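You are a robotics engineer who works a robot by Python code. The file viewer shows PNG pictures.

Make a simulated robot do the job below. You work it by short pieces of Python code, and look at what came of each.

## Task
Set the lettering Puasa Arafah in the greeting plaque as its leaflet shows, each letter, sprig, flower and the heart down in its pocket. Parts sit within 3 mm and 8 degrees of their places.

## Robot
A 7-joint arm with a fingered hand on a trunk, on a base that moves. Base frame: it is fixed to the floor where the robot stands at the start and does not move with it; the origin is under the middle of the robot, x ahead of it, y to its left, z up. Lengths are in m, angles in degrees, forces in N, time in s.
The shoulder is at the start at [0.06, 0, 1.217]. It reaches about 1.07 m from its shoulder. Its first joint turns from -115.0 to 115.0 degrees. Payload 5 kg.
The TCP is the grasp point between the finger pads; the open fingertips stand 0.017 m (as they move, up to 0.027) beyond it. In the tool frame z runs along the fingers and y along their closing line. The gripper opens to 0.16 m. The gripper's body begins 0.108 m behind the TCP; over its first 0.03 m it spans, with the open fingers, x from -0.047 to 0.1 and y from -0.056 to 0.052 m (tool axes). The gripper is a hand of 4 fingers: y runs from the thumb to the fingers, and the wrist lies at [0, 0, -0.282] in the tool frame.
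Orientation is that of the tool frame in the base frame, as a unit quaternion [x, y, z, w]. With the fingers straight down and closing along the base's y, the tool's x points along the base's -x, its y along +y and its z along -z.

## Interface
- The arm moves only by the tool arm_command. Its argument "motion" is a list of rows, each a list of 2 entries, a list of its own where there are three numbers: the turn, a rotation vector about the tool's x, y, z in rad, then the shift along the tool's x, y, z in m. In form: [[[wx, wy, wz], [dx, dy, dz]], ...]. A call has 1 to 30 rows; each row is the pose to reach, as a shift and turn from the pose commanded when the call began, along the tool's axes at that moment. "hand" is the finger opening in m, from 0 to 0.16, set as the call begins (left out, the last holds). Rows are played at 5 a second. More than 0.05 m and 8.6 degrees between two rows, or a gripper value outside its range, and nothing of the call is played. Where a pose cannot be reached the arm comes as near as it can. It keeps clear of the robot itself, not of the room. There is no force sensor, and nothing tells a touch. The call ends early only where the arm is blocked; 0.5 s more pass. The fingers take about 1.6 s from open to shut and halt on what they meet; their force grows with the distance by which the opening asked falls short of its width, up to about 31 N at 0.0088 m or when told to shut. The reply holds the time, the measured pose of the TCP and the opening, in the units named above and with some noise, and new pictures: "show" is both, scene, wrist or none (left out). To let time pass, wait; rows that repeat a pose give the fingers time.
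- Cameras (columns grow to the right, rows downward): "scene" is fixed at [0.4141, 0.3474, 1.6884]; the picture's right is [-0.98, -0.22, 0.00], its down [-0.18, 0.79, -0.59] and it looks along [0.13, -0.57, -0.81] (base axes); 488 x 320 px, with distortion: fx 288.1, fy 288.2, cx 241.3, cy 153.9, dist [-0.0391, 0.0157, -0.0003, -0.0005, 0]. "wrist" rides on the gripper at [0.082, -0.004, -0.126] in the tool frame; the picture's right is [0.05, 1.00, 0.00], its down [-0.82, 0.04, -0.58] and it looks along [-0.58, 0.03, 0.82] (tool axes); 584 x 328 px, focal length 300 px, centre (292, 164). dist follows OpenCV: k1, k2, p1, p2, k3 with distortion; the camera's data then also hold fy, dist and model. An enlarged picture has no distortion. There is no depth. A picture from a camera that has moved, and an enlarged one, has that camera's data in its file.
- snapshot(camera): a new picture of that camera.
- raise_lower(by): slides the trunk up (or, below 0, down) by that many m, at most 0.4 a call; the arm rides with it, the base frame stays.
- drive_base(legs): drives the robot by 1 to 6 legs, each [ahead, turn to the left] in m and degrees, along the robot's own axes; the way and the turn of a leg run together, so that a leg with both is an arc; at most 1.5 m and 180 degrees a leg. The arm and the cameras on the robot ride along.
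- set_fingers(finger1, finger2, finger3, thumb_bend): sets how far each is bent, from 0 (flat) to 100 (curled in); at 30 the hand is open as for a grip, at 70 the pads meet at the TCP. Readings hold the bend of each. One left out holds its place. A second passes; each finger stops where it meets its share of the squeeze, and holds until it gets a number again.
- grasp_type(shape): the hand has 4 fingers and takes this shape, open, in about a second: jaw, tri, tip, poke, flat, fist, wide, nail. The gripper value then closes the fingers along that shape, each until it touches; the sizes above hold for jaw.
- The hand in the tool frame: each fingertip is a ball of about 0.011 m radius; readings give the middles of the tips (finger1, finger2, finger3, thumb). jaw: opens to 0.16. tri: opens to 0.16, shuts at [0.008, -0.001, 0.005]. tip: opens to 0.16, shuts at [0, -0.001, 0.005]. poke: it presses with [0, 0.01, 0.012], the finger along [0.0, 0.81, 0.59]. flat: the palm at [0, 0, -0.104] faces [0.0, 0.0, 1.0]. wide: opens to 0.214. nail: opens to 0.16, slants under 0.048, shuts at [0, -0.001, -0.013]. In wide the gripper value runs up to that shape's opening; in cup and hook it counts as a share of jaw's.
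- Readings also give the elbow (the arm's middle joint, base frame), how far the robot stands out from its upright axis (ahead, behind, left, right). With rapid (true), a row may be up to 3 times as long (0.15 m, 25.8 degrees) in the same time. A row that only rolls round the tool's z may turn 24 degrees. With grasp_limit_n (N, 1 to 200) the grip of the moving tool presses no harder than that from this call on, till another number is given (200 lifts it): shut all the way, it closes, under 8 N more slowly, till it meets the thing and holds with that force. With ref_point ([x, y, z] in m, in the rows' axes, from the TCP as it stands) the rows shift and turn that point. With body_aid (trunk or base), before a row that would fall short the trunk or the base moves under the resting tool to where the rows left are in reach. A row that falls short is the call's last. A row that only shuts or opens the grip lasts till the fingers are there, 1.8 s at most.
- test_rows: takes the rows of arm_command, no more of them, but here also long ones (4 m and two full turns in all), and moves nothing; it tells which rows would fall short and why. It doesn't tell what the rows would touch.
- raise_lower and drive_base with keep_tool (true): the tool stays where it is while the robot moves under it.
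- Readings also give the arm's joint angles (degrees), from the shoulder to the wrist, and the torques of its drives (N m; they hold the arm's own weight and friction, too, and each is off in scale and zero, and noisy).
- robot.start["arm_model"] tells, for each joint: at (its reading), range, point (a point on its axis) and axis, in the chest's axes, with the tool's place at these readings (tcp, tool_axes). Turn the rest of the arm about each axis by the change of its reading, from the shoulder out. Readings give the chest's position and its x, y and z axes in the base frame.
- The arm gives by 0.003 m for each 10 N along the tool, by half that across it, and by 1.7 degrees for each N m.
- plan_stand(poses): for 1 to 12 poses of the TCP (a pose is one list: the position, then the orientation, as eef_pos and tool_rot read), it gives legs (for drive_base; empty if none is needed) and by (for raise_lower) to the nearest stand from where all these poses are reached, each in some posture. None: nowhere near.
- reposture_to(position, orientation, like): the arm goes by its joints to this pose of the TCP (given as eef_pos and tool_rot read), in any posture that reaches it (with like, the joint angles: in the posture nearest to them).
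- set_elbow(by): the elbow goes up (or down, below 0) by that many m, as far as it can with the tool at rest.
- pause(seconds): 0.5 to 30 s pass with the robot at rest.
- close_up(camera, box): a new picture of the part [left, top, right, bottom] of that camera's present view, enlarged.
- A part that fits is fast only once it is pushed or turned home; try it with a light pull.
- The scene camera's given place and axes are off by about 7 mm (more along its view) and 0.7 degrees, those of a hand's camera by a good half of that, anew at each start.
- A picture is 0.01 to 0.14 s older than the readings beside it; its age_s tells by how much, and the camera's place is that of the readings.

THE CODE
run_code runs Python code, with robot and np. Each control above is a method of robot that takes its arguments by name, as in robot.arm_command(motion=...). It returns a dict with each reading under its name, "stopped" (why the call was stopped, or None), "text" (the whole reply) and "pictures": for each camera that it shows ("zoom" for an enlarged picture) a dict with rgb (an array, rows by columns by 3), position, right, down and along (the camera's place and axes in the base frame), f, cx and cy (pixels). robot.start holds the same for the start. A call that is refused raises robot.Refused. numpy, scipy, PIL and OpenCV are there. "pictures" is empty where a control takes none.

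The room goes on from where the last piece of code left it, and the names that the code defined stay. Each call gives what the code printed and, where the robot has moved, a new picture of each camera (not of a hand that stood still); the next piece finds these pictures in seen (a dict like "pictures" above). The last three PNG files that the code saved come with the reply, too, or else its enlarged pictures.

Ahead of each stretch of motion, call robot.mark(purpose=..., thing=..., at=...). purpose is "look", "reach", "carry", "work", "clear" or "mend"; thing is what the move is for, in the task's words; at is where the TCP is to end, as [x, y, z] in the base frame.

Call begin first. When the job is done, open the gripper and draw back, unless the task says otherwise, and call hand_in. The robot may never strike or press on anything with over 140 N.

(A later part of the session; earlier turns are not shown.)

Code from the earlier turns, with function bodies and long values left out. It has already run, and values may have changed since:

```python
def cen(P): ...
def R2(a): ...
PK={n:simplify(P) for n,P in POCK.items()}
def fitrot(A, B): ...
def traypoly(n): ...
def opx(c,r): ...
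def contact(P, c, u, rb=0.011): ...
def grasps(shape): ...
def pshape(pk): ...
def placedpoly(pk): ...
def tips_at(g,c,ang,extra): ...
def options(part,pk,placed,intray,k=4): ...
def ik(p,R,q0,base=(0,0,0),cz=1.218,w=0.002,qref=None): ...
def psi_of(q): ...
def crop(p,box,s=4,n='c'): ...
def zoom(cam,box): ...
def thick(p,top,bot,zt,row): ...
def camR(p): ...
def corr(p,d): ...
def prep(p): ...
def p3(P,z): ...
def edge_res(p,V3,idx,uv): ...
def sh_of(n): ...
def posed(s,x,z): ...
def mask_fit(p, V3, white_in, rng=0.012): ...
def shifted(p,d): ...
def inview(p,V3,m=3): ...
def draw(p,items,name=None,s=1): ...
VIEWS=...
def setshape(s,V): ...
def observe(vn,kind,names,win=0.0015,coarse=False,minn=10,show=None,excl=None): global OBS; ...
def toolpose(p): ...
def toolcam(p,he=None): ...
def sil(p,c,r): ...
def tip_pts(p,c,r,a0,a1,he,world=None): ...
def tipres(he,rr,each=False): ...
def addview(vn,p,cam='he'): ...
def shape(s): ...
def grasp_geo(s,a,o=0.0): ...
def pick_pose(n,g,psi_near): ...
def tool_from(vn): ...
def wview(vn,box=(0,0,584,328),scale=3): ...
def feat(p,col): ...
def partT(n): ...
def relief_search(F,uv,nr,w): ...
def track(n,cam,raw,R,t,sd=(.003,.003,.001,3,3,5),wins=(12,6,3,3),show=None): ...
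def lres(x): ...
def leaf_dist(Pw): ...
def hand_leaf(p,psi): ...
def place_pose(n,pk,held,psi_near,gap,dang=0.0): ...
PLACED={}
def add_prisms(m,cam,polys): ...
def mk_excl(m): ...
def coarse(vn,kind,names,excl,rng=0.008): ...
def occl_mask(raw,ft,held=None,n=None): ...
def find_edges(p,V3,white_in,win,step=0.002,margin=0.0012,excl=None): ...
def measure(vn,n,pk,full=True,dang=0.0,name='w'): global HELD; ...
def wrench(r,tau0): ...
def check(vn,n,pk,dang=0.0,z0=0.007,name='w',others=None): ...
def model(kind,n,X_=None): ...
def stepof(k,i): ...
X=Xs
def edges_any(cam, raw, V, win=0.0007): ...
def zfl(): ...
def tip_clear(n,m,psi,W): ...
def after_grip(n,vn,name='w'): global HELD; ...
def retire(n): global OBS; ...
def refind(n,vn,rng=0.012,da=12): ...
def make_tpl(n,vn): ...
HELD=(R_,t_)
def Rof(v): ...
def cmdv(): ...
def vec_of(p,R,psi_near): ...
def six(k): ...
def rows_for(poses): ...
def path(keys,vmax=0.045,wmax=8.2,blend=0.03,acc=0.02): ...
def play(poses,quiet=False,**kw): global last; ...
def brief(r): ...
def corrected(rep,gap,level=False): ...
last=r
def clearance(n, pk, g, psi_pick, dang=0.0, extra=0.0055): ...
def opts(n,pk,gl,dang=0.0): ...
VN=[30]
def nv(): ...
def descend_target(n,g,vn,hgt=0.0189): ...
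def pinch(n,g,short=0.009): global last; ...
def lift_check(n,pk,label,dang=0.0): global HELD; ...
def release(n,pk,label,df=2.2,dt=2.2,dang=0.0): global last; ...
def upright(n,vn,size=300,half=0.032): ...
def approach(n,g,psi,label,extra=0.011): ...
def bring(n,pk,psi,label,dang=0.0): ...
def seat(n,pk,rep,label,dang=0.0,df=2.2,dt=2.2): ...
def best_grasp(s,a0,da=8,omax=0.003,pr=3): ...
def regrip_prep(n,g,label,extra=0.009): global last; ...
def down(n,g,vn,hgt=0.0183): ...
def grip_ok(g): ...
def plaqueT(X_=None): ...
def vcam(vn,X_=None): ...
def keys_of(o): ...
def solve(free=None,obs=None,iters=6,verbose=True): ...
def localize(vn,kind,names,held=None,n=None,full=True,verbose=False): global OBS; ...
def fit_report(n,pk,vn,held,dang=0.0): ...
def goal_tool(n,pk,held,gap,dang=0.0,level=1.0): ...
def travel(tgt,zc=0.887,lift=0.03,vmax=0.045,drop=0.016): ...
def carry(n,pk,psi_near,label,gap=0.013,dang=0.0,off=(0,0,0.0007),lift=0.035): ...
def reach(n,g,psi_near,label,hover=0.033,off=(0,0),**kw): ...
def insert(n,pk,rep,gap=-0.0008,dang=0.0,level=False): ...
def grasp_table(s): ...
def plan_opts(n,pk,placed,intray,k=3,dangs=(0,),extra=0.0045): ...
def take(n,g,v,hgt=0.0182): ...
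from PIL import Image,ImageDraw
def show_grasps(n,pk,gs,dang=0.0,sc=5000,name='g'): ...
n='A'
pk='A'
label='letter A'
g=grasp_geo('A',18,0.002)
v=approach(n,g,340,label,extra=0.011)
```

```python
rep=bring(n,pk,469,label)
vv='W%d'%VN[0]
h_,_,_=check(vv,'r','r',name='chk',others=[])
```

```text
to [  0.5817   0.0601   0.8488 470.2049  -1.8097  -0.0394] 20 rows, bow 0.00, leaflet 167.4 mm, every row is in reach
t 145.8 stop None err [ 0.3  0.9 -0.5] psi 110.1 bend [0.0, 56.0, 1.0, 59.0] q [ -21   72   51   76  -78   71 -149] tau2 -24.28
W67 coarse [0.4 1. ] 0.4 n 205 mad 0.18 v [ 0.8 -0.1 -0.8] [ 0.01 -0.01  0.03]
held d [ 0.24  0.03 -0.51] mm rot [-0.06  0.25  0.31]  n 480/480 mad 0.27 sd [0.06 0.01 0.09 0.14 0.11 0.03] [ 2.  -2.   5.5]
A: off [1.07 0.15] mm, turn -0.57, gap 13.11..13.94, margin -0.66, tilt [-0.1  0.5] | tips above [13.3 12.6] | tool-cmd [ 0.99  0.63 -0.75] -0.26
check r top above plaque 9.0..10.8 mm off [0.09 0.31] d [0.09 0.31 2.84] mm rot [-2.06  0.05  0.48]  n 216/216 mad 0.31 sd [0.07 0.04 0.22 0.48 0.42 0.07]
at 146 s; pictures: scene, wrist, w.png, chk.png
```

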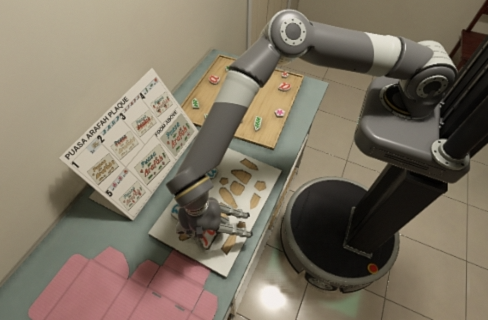

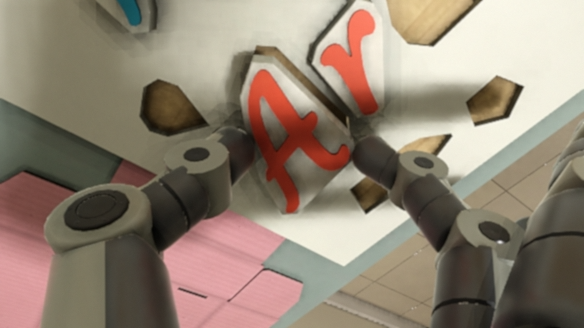

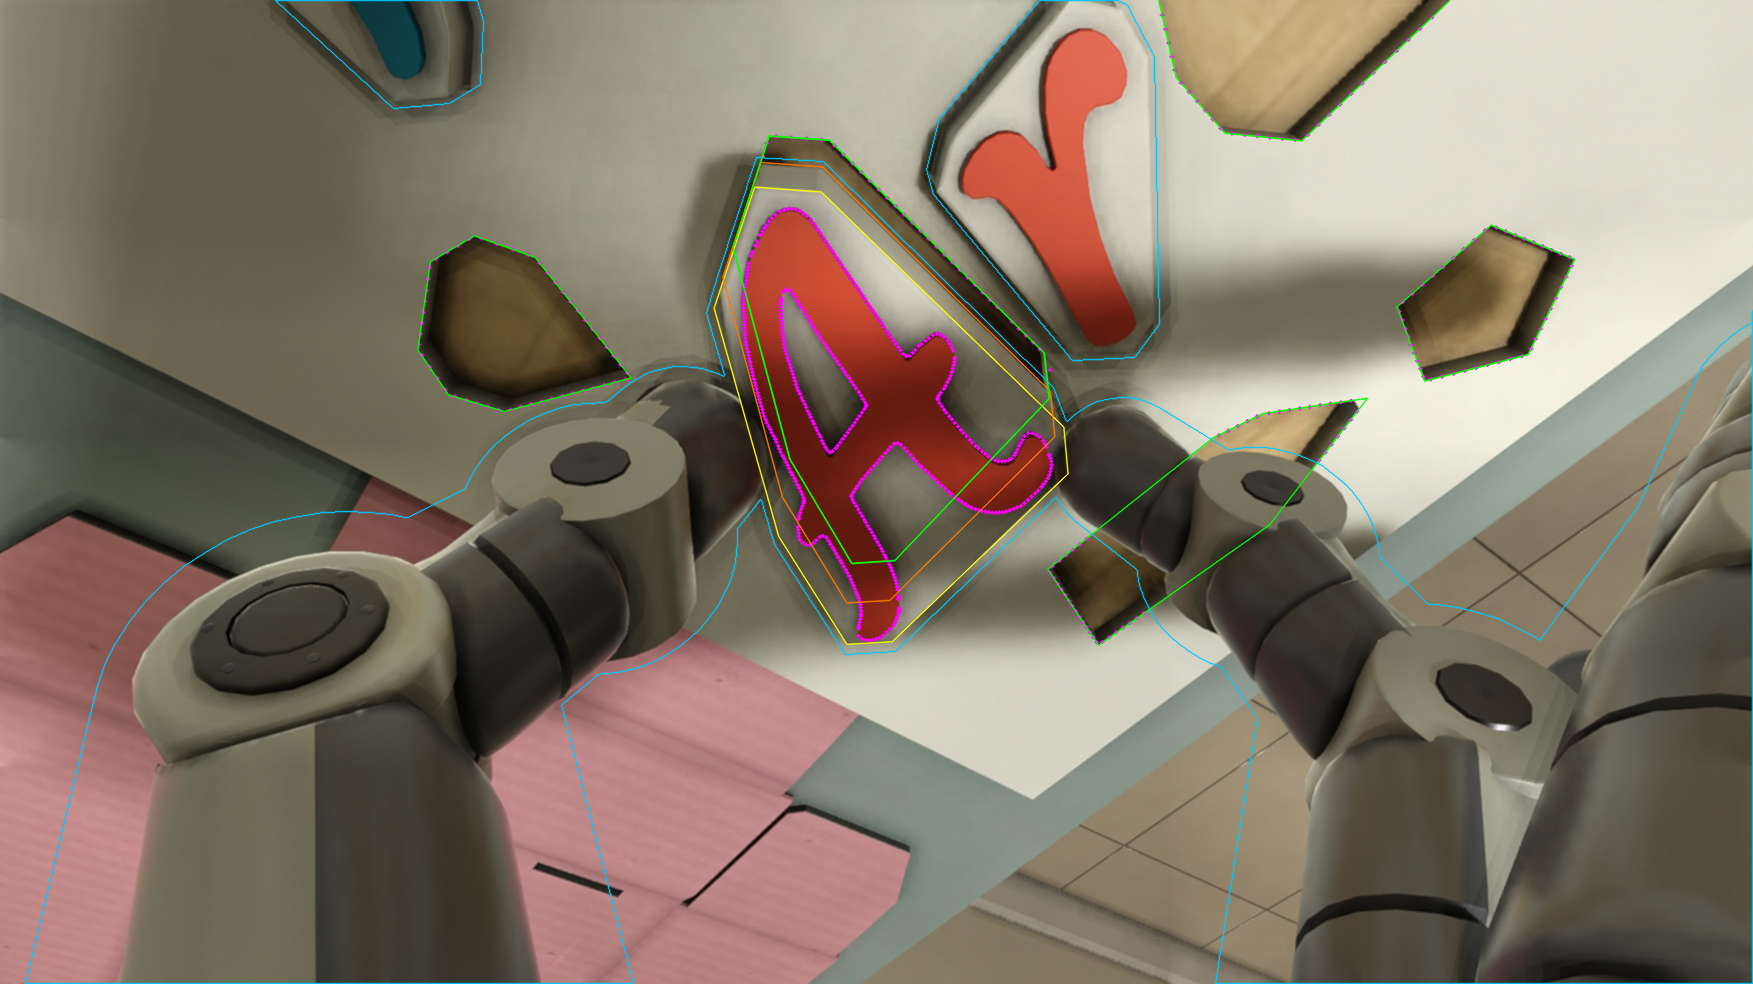

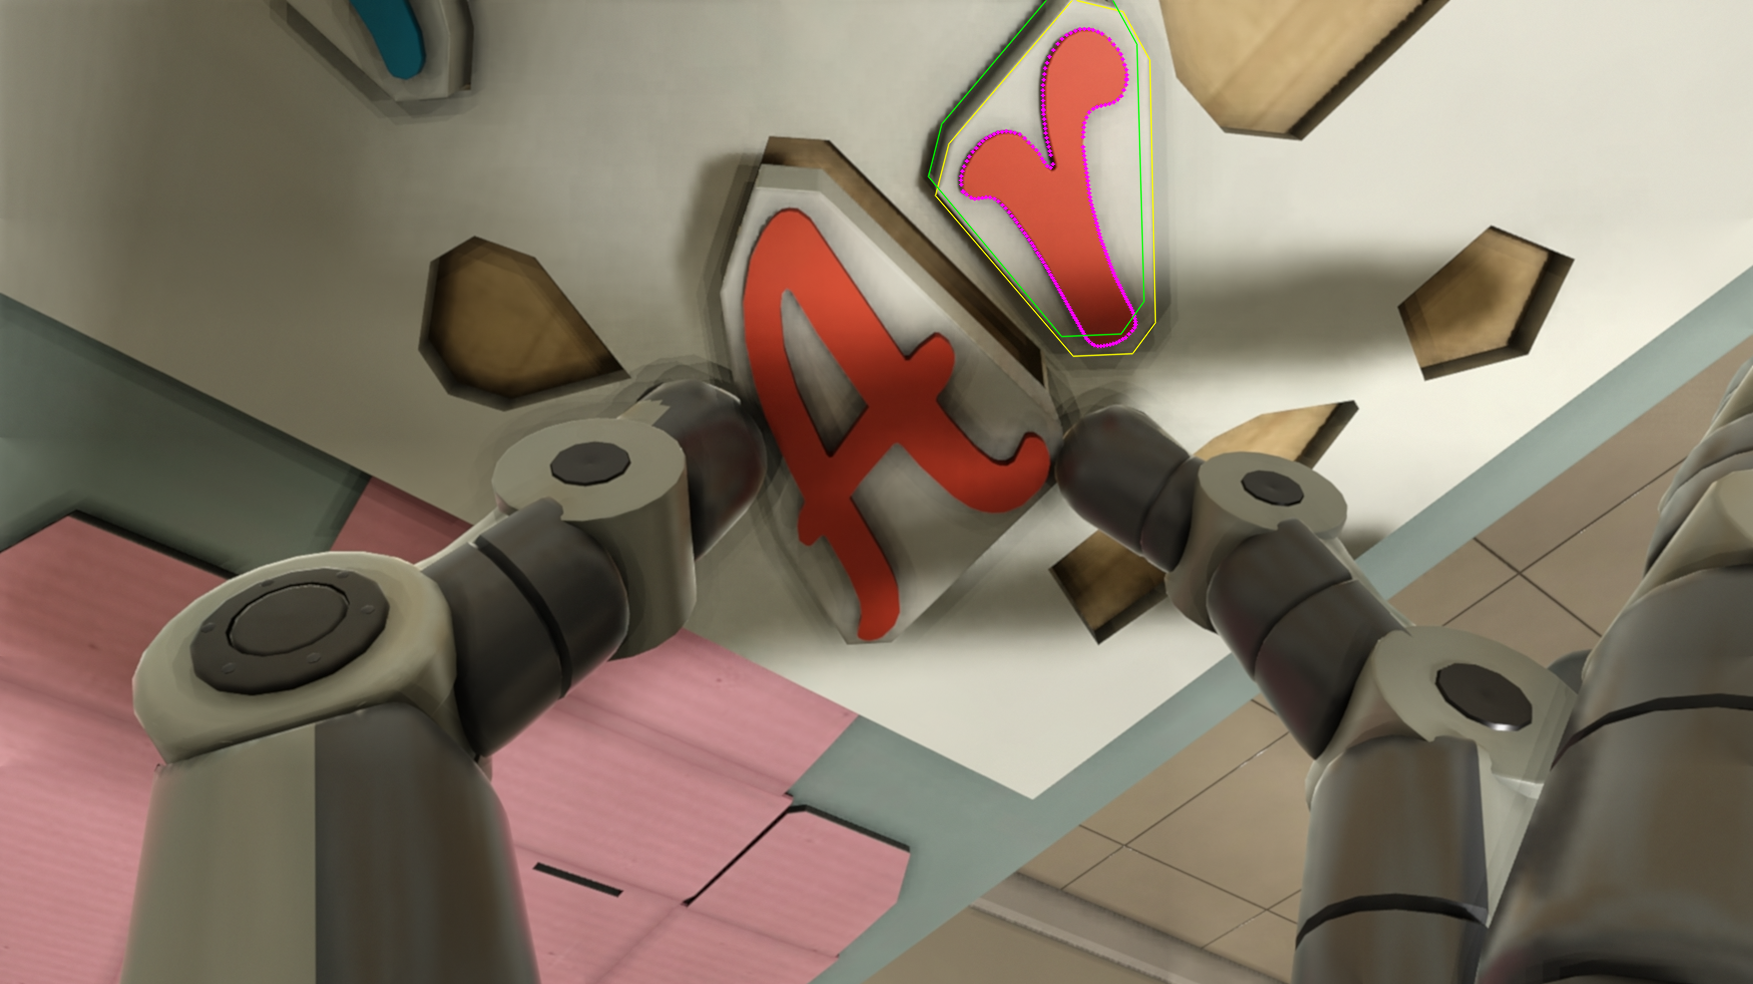

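```python
def tri(n,pk,views,dang=0.0):
    A=np.zeros((3,3));b=np.zeros(3);L=[]
    for vn in views:
        h,R_,t_=check(vn,n,pk,dang=dang,name='chk',others=[]);c=np.array(vcam(vn)['position']);p=R_@np.r_[cen(shape(sh_of(n))),0.0015]+t_
        d=(p-c)/np.linalg.norm(p-c);M=np.eye(3)-np.outer(d,d);A+=M;b+=M@c;L.append((M,c))
    P=np.linalg.solve(A,b);x=X['k_'+pk];goal=R2(x[2])@cen(shape(sh_of(n)))+x[:2]
    print('tri',n,'top %.2f'%((P[2]-0.0015-X['zp'][0])*1e3),'off',np.round((P[:2]-goal)*1e3,2),'miss',[round(np.linalg.norm(M@(P-c))*1e3,2) for M,c in L])
tri('r','r',['W62','W67'])
```

```text
check r top above plaque 8.9..10.0 mm off [-0.6   0.82] d [-0.6   0.82  2.38] mm rot [0.46 1.15 0.14]  n 216/216 mad 0.23 sd [0.09 0.14 0.3  0.25 0.35 0.07]
check r top above plaque 9.0..10.8 mm off [0.09 0.31] d [0.09 0.31 2.84] mm rot [-2.06  0.05  0.48]  n 216/216 mad 0.31 sd [0.07 0.04 0.22 0.48 0.42 0.07]
tri r top 8.76 off [-0.33  0.54] miss [np.float64(0.06), np.float64(0.06)]
at 146 s; pictures: chk.png
```

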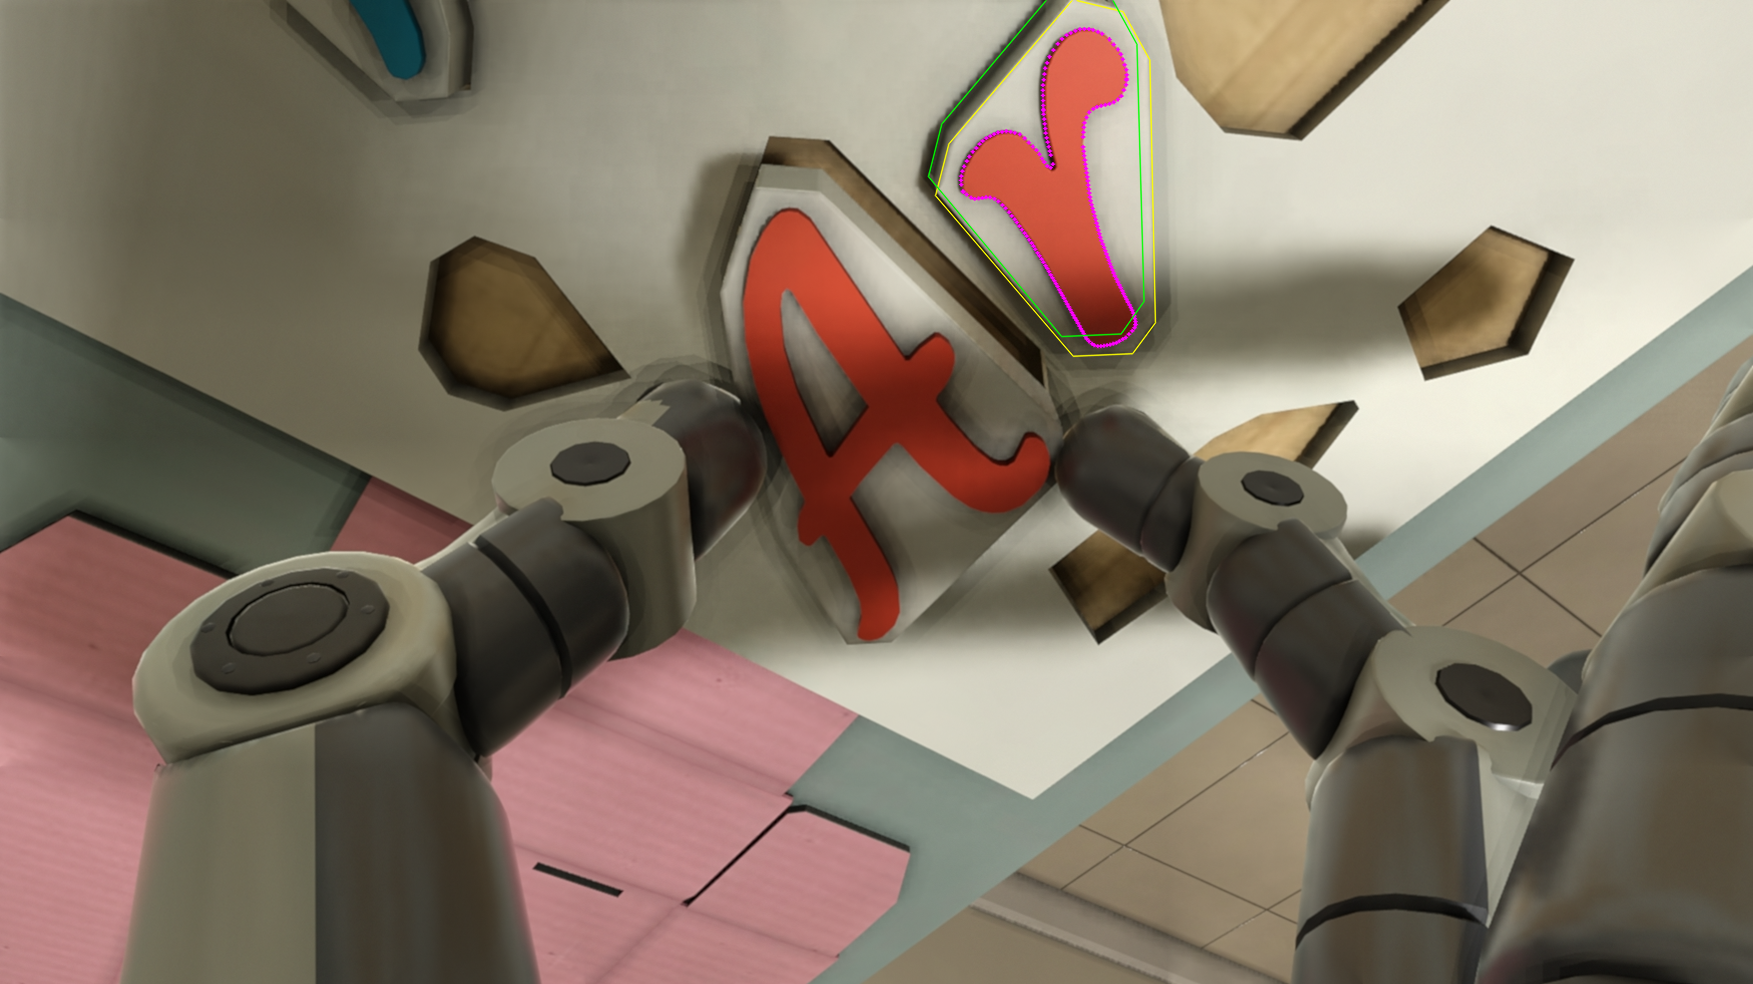

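```python
ok,rep=seat(n,pk,rep,label,df=1.6,dt=2.6)
```

```text
t 147.2 stop None err [-0.1  1.1 -1.2] psi 111.0 bend [0.0, 56.0, 1.0, 59.0] q [ -21   74   52   76  -79   71 -149] tau2 -24.03
W68 coarse [-0.2 -0.8] 0.4 n 169 mad 0.22 v [-0.1  0.5  0.3] [ 0.03 -0.1   0.09]
held d [ 0.01  0.11 -0.04] mm rot [0.15 0.02 0.04]  n 480/480 mad 0.29 sd [0.06 0.01 0.09 0.14 0.11 0.03] [ 2.  -1.9  5.5]
A: off [-0.4  -0.57] mm, turn 0.40, gap 0.28..1.18, margin -0.23, tilt [-0.3  0.5] | tips above [ 0.4 -0.3] | tool-cmd [ 0.67  0.17 -0.81] 0.19
t 148.4 stop None err [ 0.2  1.  -1.2] psi 111.0 bend [0.0, 55.0, 1.0, 58.0] q [ -21   74   52   76  -79   70 -149] tau2 -23.76
[-0.0001, 0.0397, 0.0078] [-0.0001, -0.0326, 0.0041] -> [0.0003, 0.0405, 0.0073] [0.0002, -0.0345, 0.0036]
W69 coarse [-0.2 -0.8] 0.4 n 164 mad 0.23 v [-0.1  0.4  0.2] [ 0.02 -0.11  0.09]
check A top above plaque 8.3..9.0 mm off [-0.33 -0.46] d [-0.33 -0.46  1.67] mm rot [-0.42 -0.09 -0.17]  n 480/480 mad 0.25 sd [0.02 0.05 0.09 0.11 0.14 0.03]
DOWN
at 148 s; pictures: scene, wrist, w.png
```

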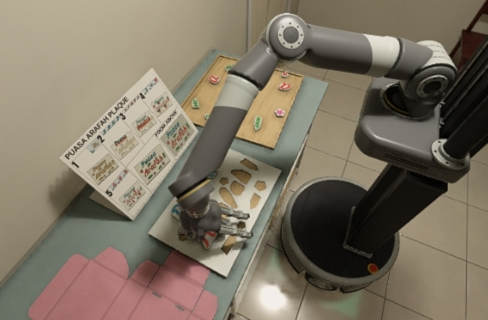

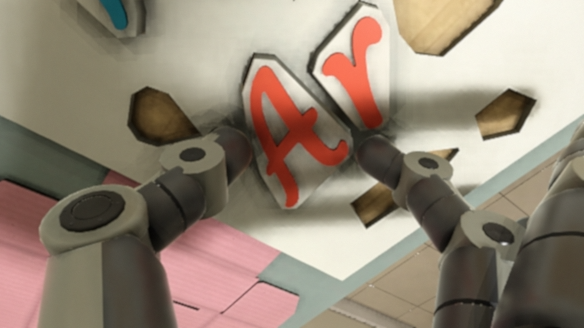

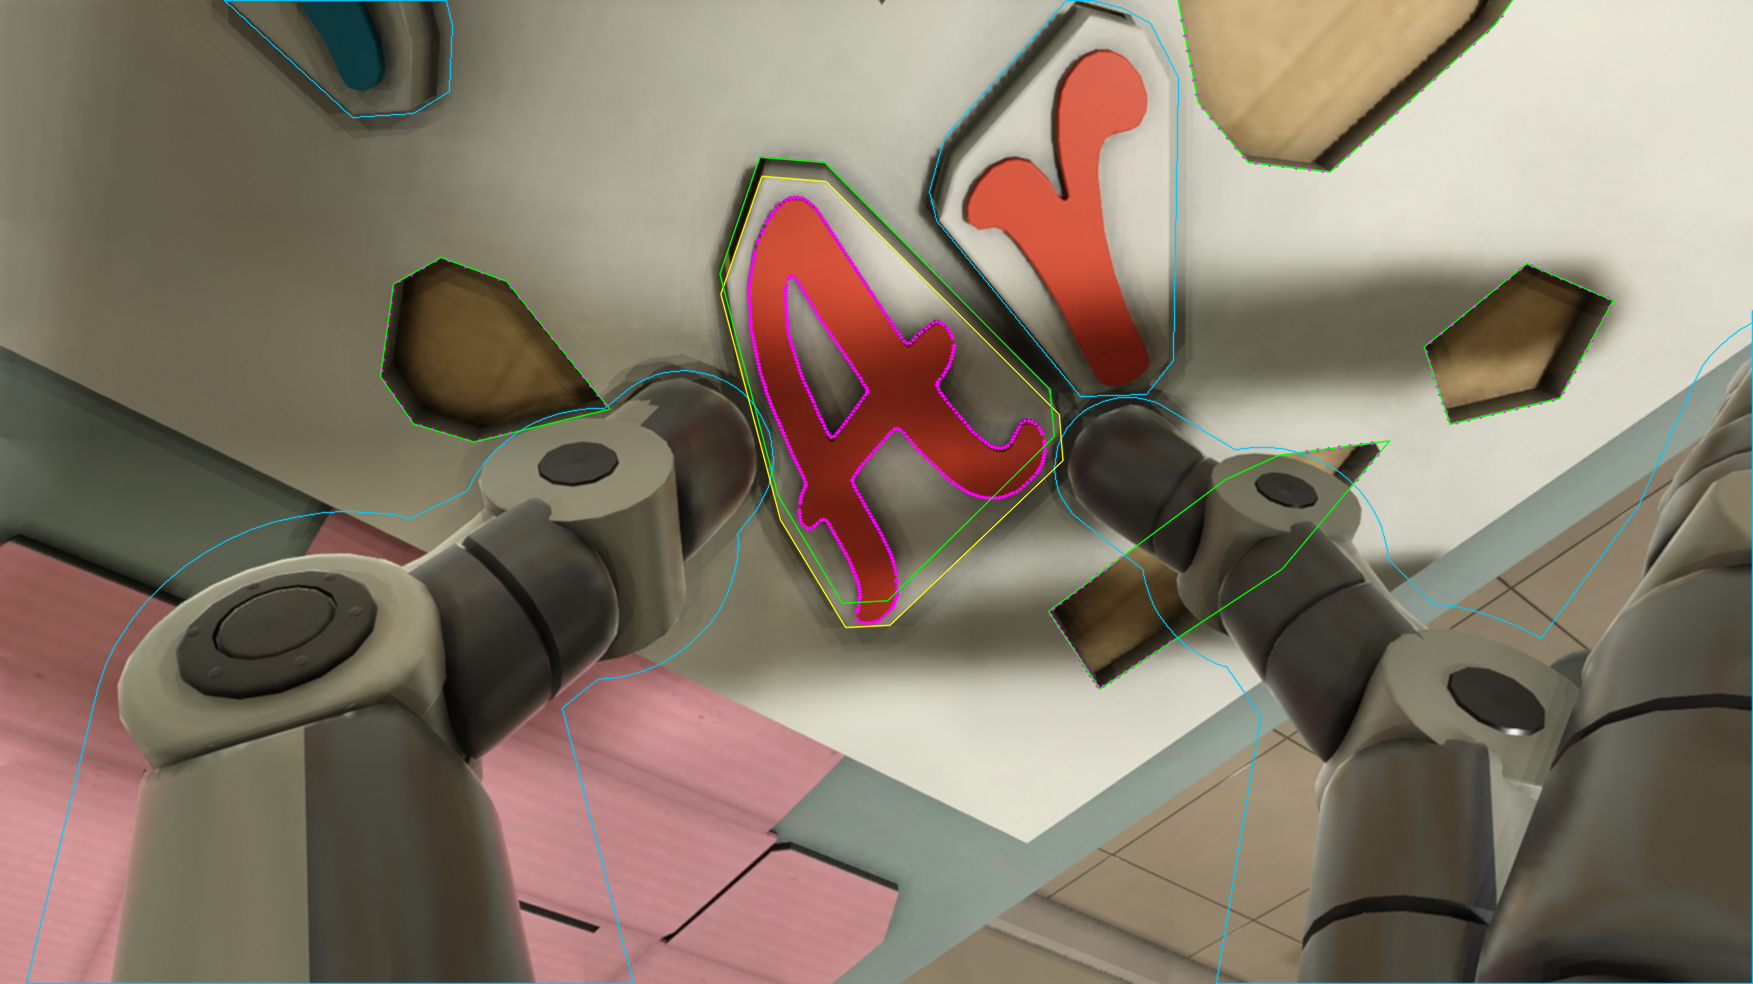

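```python
n='h';pk='h';label='letter h';g=grasp_geo('h',164,0.0);clearance(n,pk,g,403)
v=approach(n,g,403,label,extra=0.010)
```

```text
h->h a=164 w=75.5 n=(-1, -1) psi 403 -> 254 | tray f,t [46.1 65.3] rim [82.  12.3] | plaque f,t [ 30.9 116.3] | leaflet 365 109
to [  0.5532  -0.7408   0.8618 402.8277   0.       0.    ] 21 rows, bow 0.00, leaflet 130.6 mm, every row is in reach
t 153.1 stop None err [ 0.5  0.4 -1.4] psi 42.8 bend [3.0, 49.0, 1.0, 49.0] q [  57   62   43   88  -67   59 -156] tau2 -22.87
W70 coarse [ 1.  -1.4] 0.31 n 274 mad 0.41 v [ 2.  -0.2  0.1] [-0.07 -0.07  0.04]
tpl 428
[-0.0004, 0.0529, 0.0059] [-0.0001, -0.0557, 0.0039] [('h', 80)]
at 153 s; pictures: scene, wrist, hov.png
```

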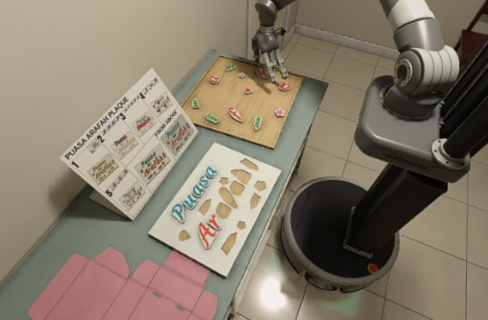

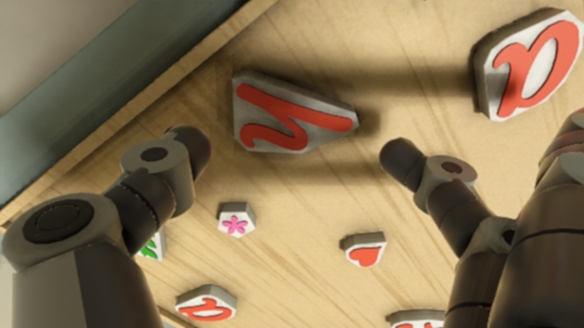

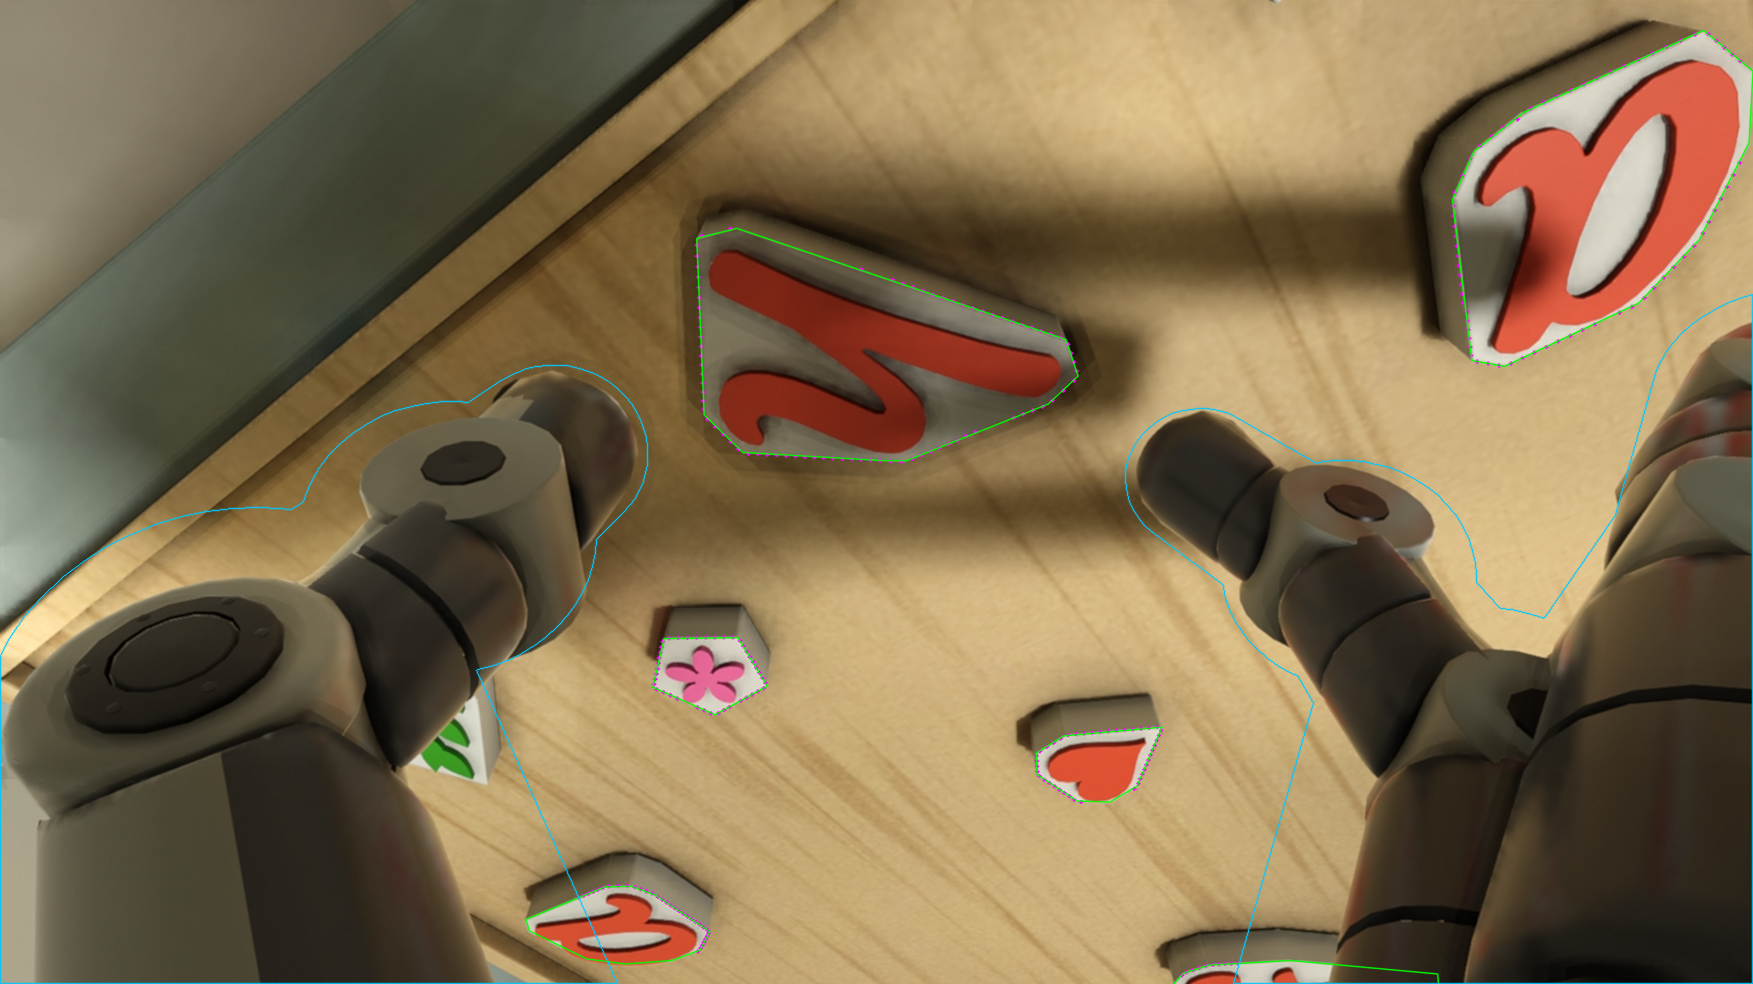

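```python
if take(n,g,v):
    print(lift_check(n,pk,label),HELD[1])
```

```text
shift [ -0.4  -0.1 -33.3] 0.13 nearest raB 46.2 mm, rim 11.1 mm
t 154.3 stop None err [ 1.4  0.  -1.5] psi 42.8 bend [3.0, 49.0, 1.0, 49.0] q [  56   66   41   86  -68   57 -154] tau2 -23.0
W71 coarse [0.4 1. ] 0.27 n 182 mad 0.60 v [ 0.1 -0.4  0.9] [ 0.06 -0.07  0.08]
tool-floor 18.3 aim in tool [0.5 1.4] tips [-0.0004, 0.0529, 0.0059] [-0.0001, -0.0557, 0.0039]
t 155.6 stop None err [ 1.4  0.1 -1.1] psi 42.8 bend [9.0, 51.0, 1.0, 53.0] q [  56   66   41   86  -68   57 -154] tau2 -22.14
N 53.6 [0.0004, 0.0486, 0.0073] [0.0001, -0.0462, 0.0032] centres-w 19.3
W72 coarse [0.4 1. ] 0.27 n 103 mad 0.60 v [-0.2 -0.1  0.8] [ 0.14 -0.03  0.03]
moved d [-0.17  0.12  0.55] mm rot [0.03 0.08 0.19]  n 427/428 mad 0.22 sd [0.07 0.05 0.12 0.22 0.1  0.11] | tool-floor 18.8 in tool [ 0.6 -4.8  6.2]
t 156.6 stop None err [ 1.1 -0.2 -2.6] psi 42.8 bend [10.0, 51.0, 1.0, 53.0] q [  56   64   42   87  -67   57 -154] tau2 -23.02
[0.0004, 0.0486, 0.0073] [0.0001, -0.0462, 0.0032]
lifted d [0.03 0.36 0.05] mm rot [0.54 0.12 0.07]  n 412/428 mad 0.18 sd [0.08 0.03 0.12 0.19 0.17 0.11] [ 0.6 -4.5  6.3]
True [ 0.0006 -0.0045  0.0063]
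at 157 s; pictures: scene, wrist, w.png
```

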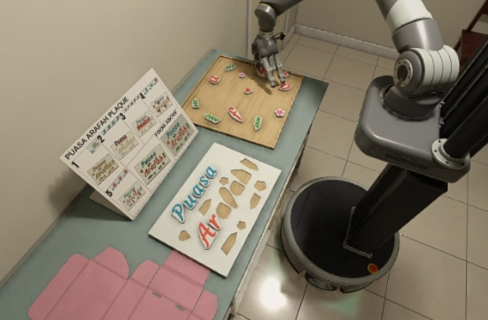

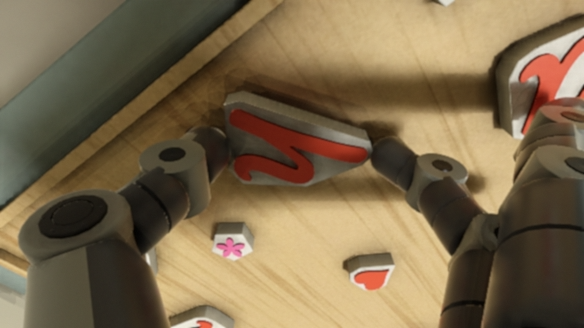

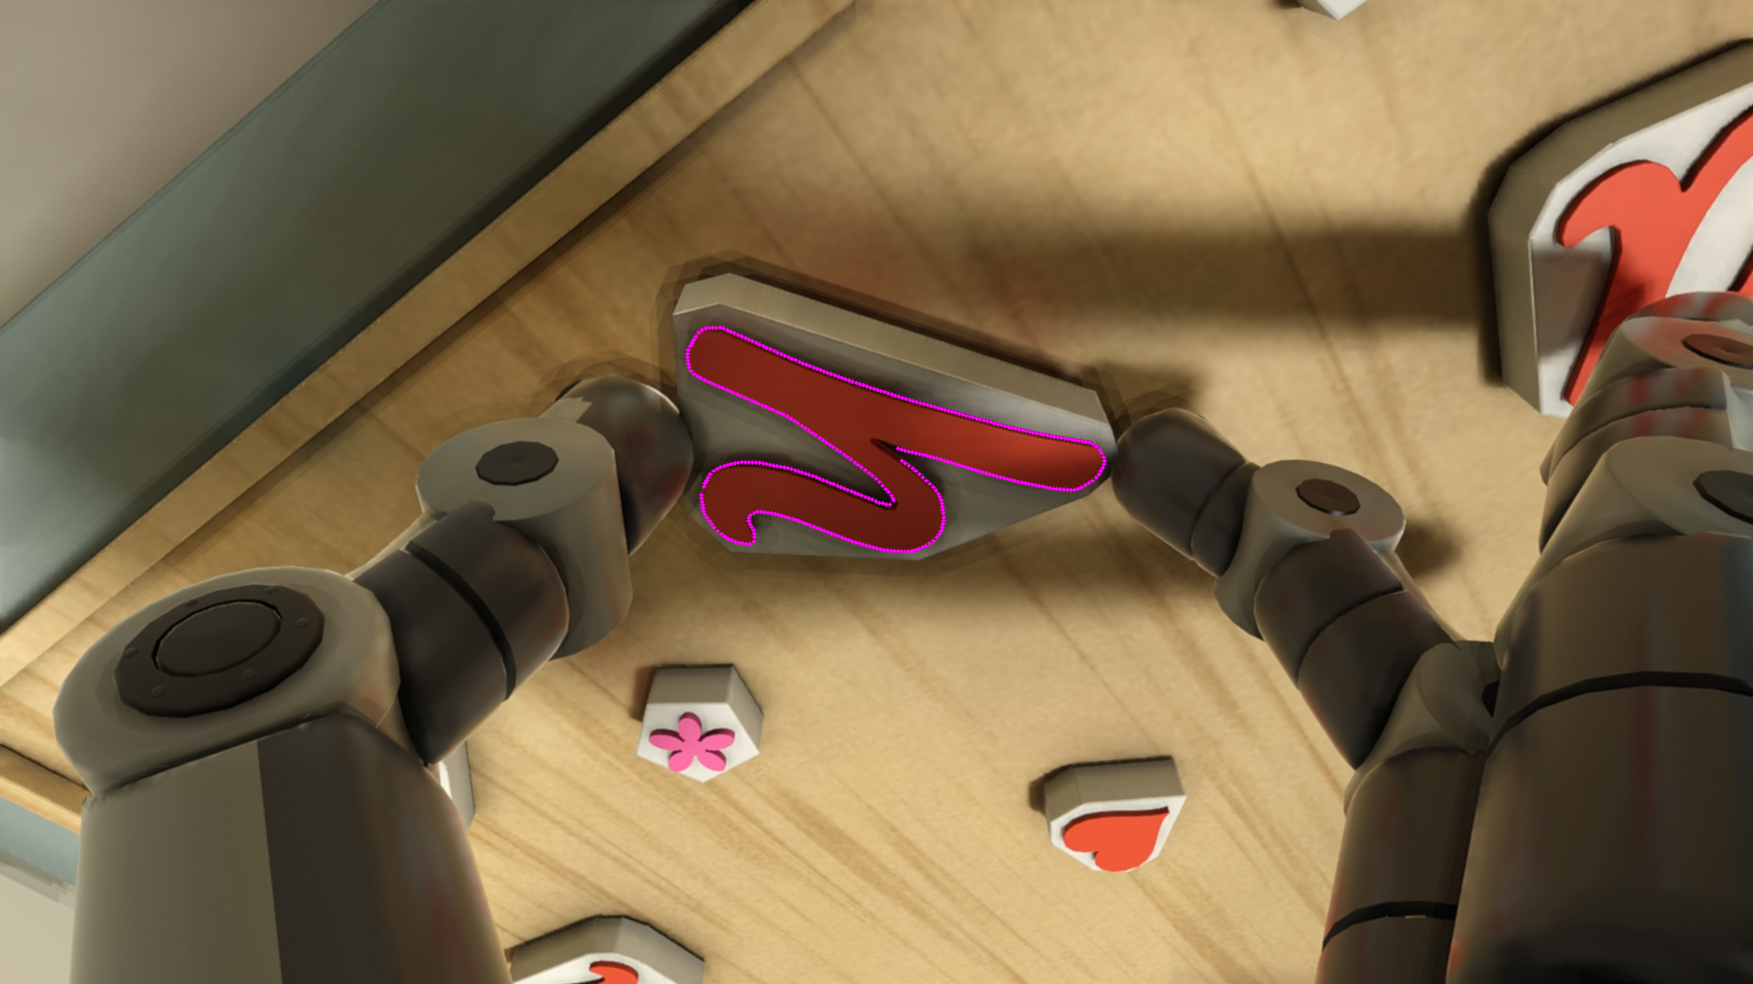

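```python
print(last['fingertips']);print(last['text']);print(VIEWS['W69']['r']['fingertips'],VIEWS['W70']['r']['fingertips'],VIEWS['W72']['r']['fingertips'])
```

```text
[[0.0308, 0.1131, -0.0054], [0.0004, 0.0486, 0.0073], [-0.0304, 0.1254, -0.0166], [0.0001, -0.0462, 0.0032]]
t: 156.6
eef_pos: [0.5538, -0.741, 0.8379]
tool_rot: [-0.365, 0.931, -0.001, 0.001]
opening: 0.1475
shape: fingers
bend: [10.0, 51.0, 1.0, 53.0]
fingertips: [[0.0308, 0.1131, -0.0054], [0.0004, 0.0486, 0.0073], [-0.0304, 0.1254, -0.0166], [0.0001, -0.0462, 0.0032]]
joint angles: [56.3, 64.4, 41.6, 87.1, -67.4, 57.4, -154.4]
joint torques: [0.32, -23.02, 3.99, -7.48, 0.25, -0.3, -0.05]
elbow: [0.2454, -0.6743, 1.3599]
joints allow a turn about the tool's z of: [360.0, -20.0]
trunk travel left (down, up): [-0.827, 0.163]
robot x, y, heading: [0.0191, -0.3434, -10.8]
stands out: [0.681, 0.302, 0.345, 0.387]
chest position: [0.0213, -0.3399, 1.2188]
chest axes: [[0.9816, -0.191, -0.0002], [0.191, 0.9816, 0.0001], [0.0002, -0.0001, 1.0]]
[[0.0303, 0.1257, -0.0148], [0.0003, 0.0405, 0.0073], [-0.0302, 0.1265, -0.0163], [0.0002, -0.0345, 0.0036]] [[0.0305, 0.1223, -0.0116], [-0.0004, 0.0529, 0.0059], [-0.0296, 0.1248, -0.0151], [-0.0001, -0.0557, 0.0039]] [[0.0299, 0.1152, -0.007], [0.0004, 0.0486, 0.0073], [-0.0304, 0.1254, -0.0166], [0.0001, -0.0462, 0.0032]]
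at 157 s; pictures: none, as the robot has not moved
```

```python
rep=bring(n,pk,254,label);print(last['fingertips'])
```

```text
to [  0.5297  -0.1807   0.8469 254.0973   0.       0.    ] 22 rows, bow 0.00, leaflet 104.8 mm, every row is in reach
t 161.4 stop None err [-1.   1.  -0.9] psi 254.3 bend [10.0, 51.0, 1.0, 53.0] q [-14  45  21 115 -42  31  58] tau2 -19.17
W74 coarse [0.4 1. ] 0.4 n 231 mad 0.16 v [ 0.1  0.6 -0. ] [-0.04 -0.    0.05]
held d [-0.12  0.12  0.06] mm rot [ 0.09 -0.16 -0.02]  n 418/428 mad 0.24 sd [0.08 0.03 0.12 0.19 0.17 0.11] [ 0.5 -4.4  6.3]
h: off [-0.64 -1.09] mm, turn 0.24, gap 12.03..12.75, margin -0.76, tilt [0.5 0.3] | tips above [12.2 14.1] | tool-cmd [-0.67 -0.75 -1.3 ] 0.23
[[0.0308, 0.1131, -0.0054], [0.0004, 0.0486, 0.0073], [-0.0304, 0.1254, -0.0166], [0.0001, -0.0462, 0.0032]]
at 161 s; pictures: scene, wrist, w.png
```

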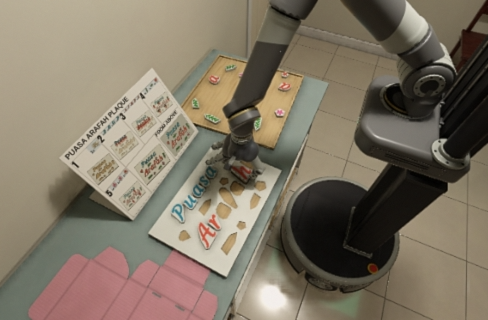

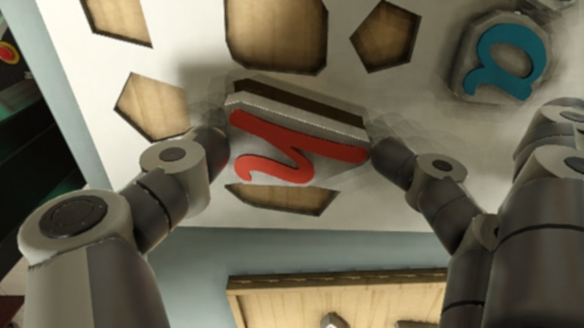

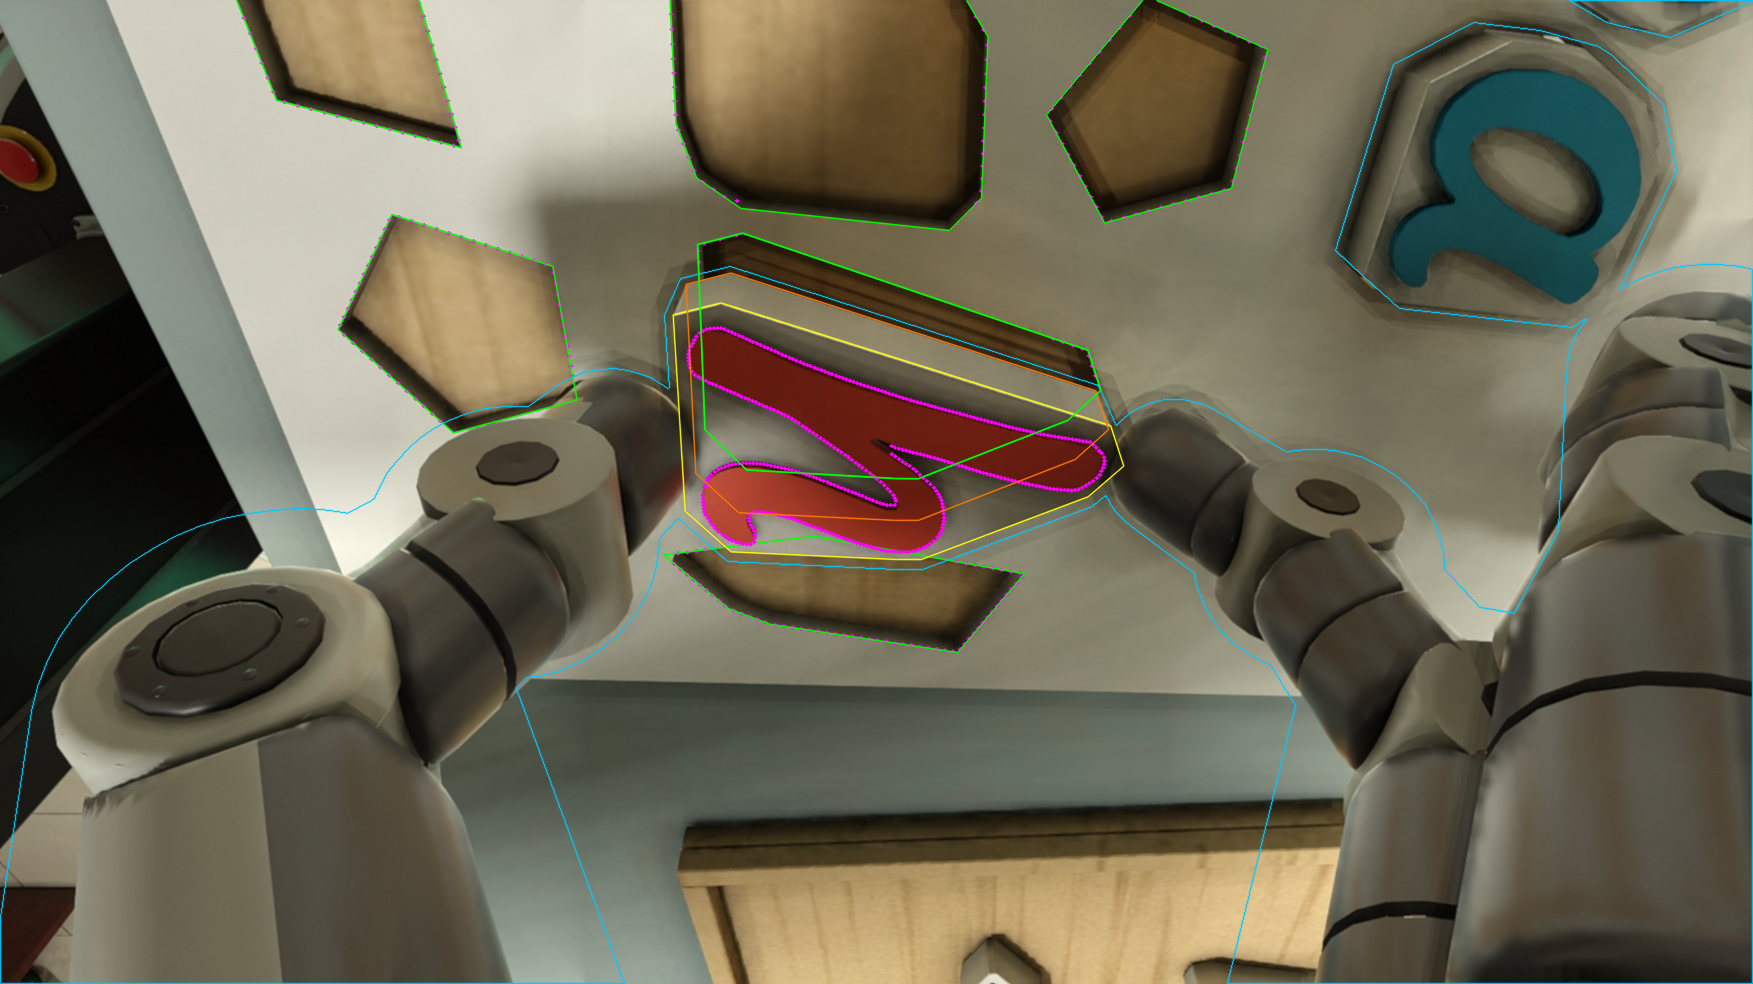

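```python
ok,rep=seat(n,pk,rep,label);print(last['fingertips'])
```

```text
t 162.4 stop None err [-1.2  0.7 -0. ] psi 254.0 bend [10.0, 51.0, 1.0, 53.0] q [-15  47  20 114 -42  29  59] tau2 -20.52
W75 coarse [-2.  1.] 0.4 n 270 mad 0.16 v [1.9 0.2 1.5] [0.02 0.1  0.06]
held d [ 0.02 -0.01 -0.02] mm rot [-0.05 -0.03 -0.04]  n 419/428 mad 0.24 sd [0.08 0.03 0.13 0.19 0.17 0.11] [ 0.5 -4.4  6.3]
h: off [ 0.78 -0.11] mm, turn -0.12, gap -0.06..0.59, margin -0.11, tilt [0.5 0.3] | tips above [0.1 2. ] | tool-cmd [ 0.12 -0.8  -1.04] 0.07
t 163.7 stop None err [-1.1  0.7 -0. ] psi 254.0 bend [15.0, 49.0, 1.0, 51.0] q [-15  47  20 114 -42  29  59] tau2 -18.92
[0.0004, 0.0486, 0.0073] [0.0001, -0.0462, 0.0032] -> [-0.0002, 0.0529, 0.0075] [-0.0001, -0.0512, 0.0044]
W76 coarse [-2.6  1. ] 0.4 n 266 mad 0.17 v [2.1 0.3 1.5] [0.03 0.11 0.07]
check h top above plaque 7.7..8.1 mm off [-0.44  0.11] d [-0.44  0.11  0.94] mm rot [-0.41  0.   -0.38]  n 419/428 mad 0.20 sd [0.04 0.07 0.13 0.21 0.16 0.12]
DOWN
[[0.0298, 0.1087, -0.0004], [-0.0002, 0.0529, 0.0075], [-0.0304, 0.1254, -0.0166], [-0.0001, -0.0512, 0.0044]]
at 164 s; pictures: scene, wrist, w.png
```

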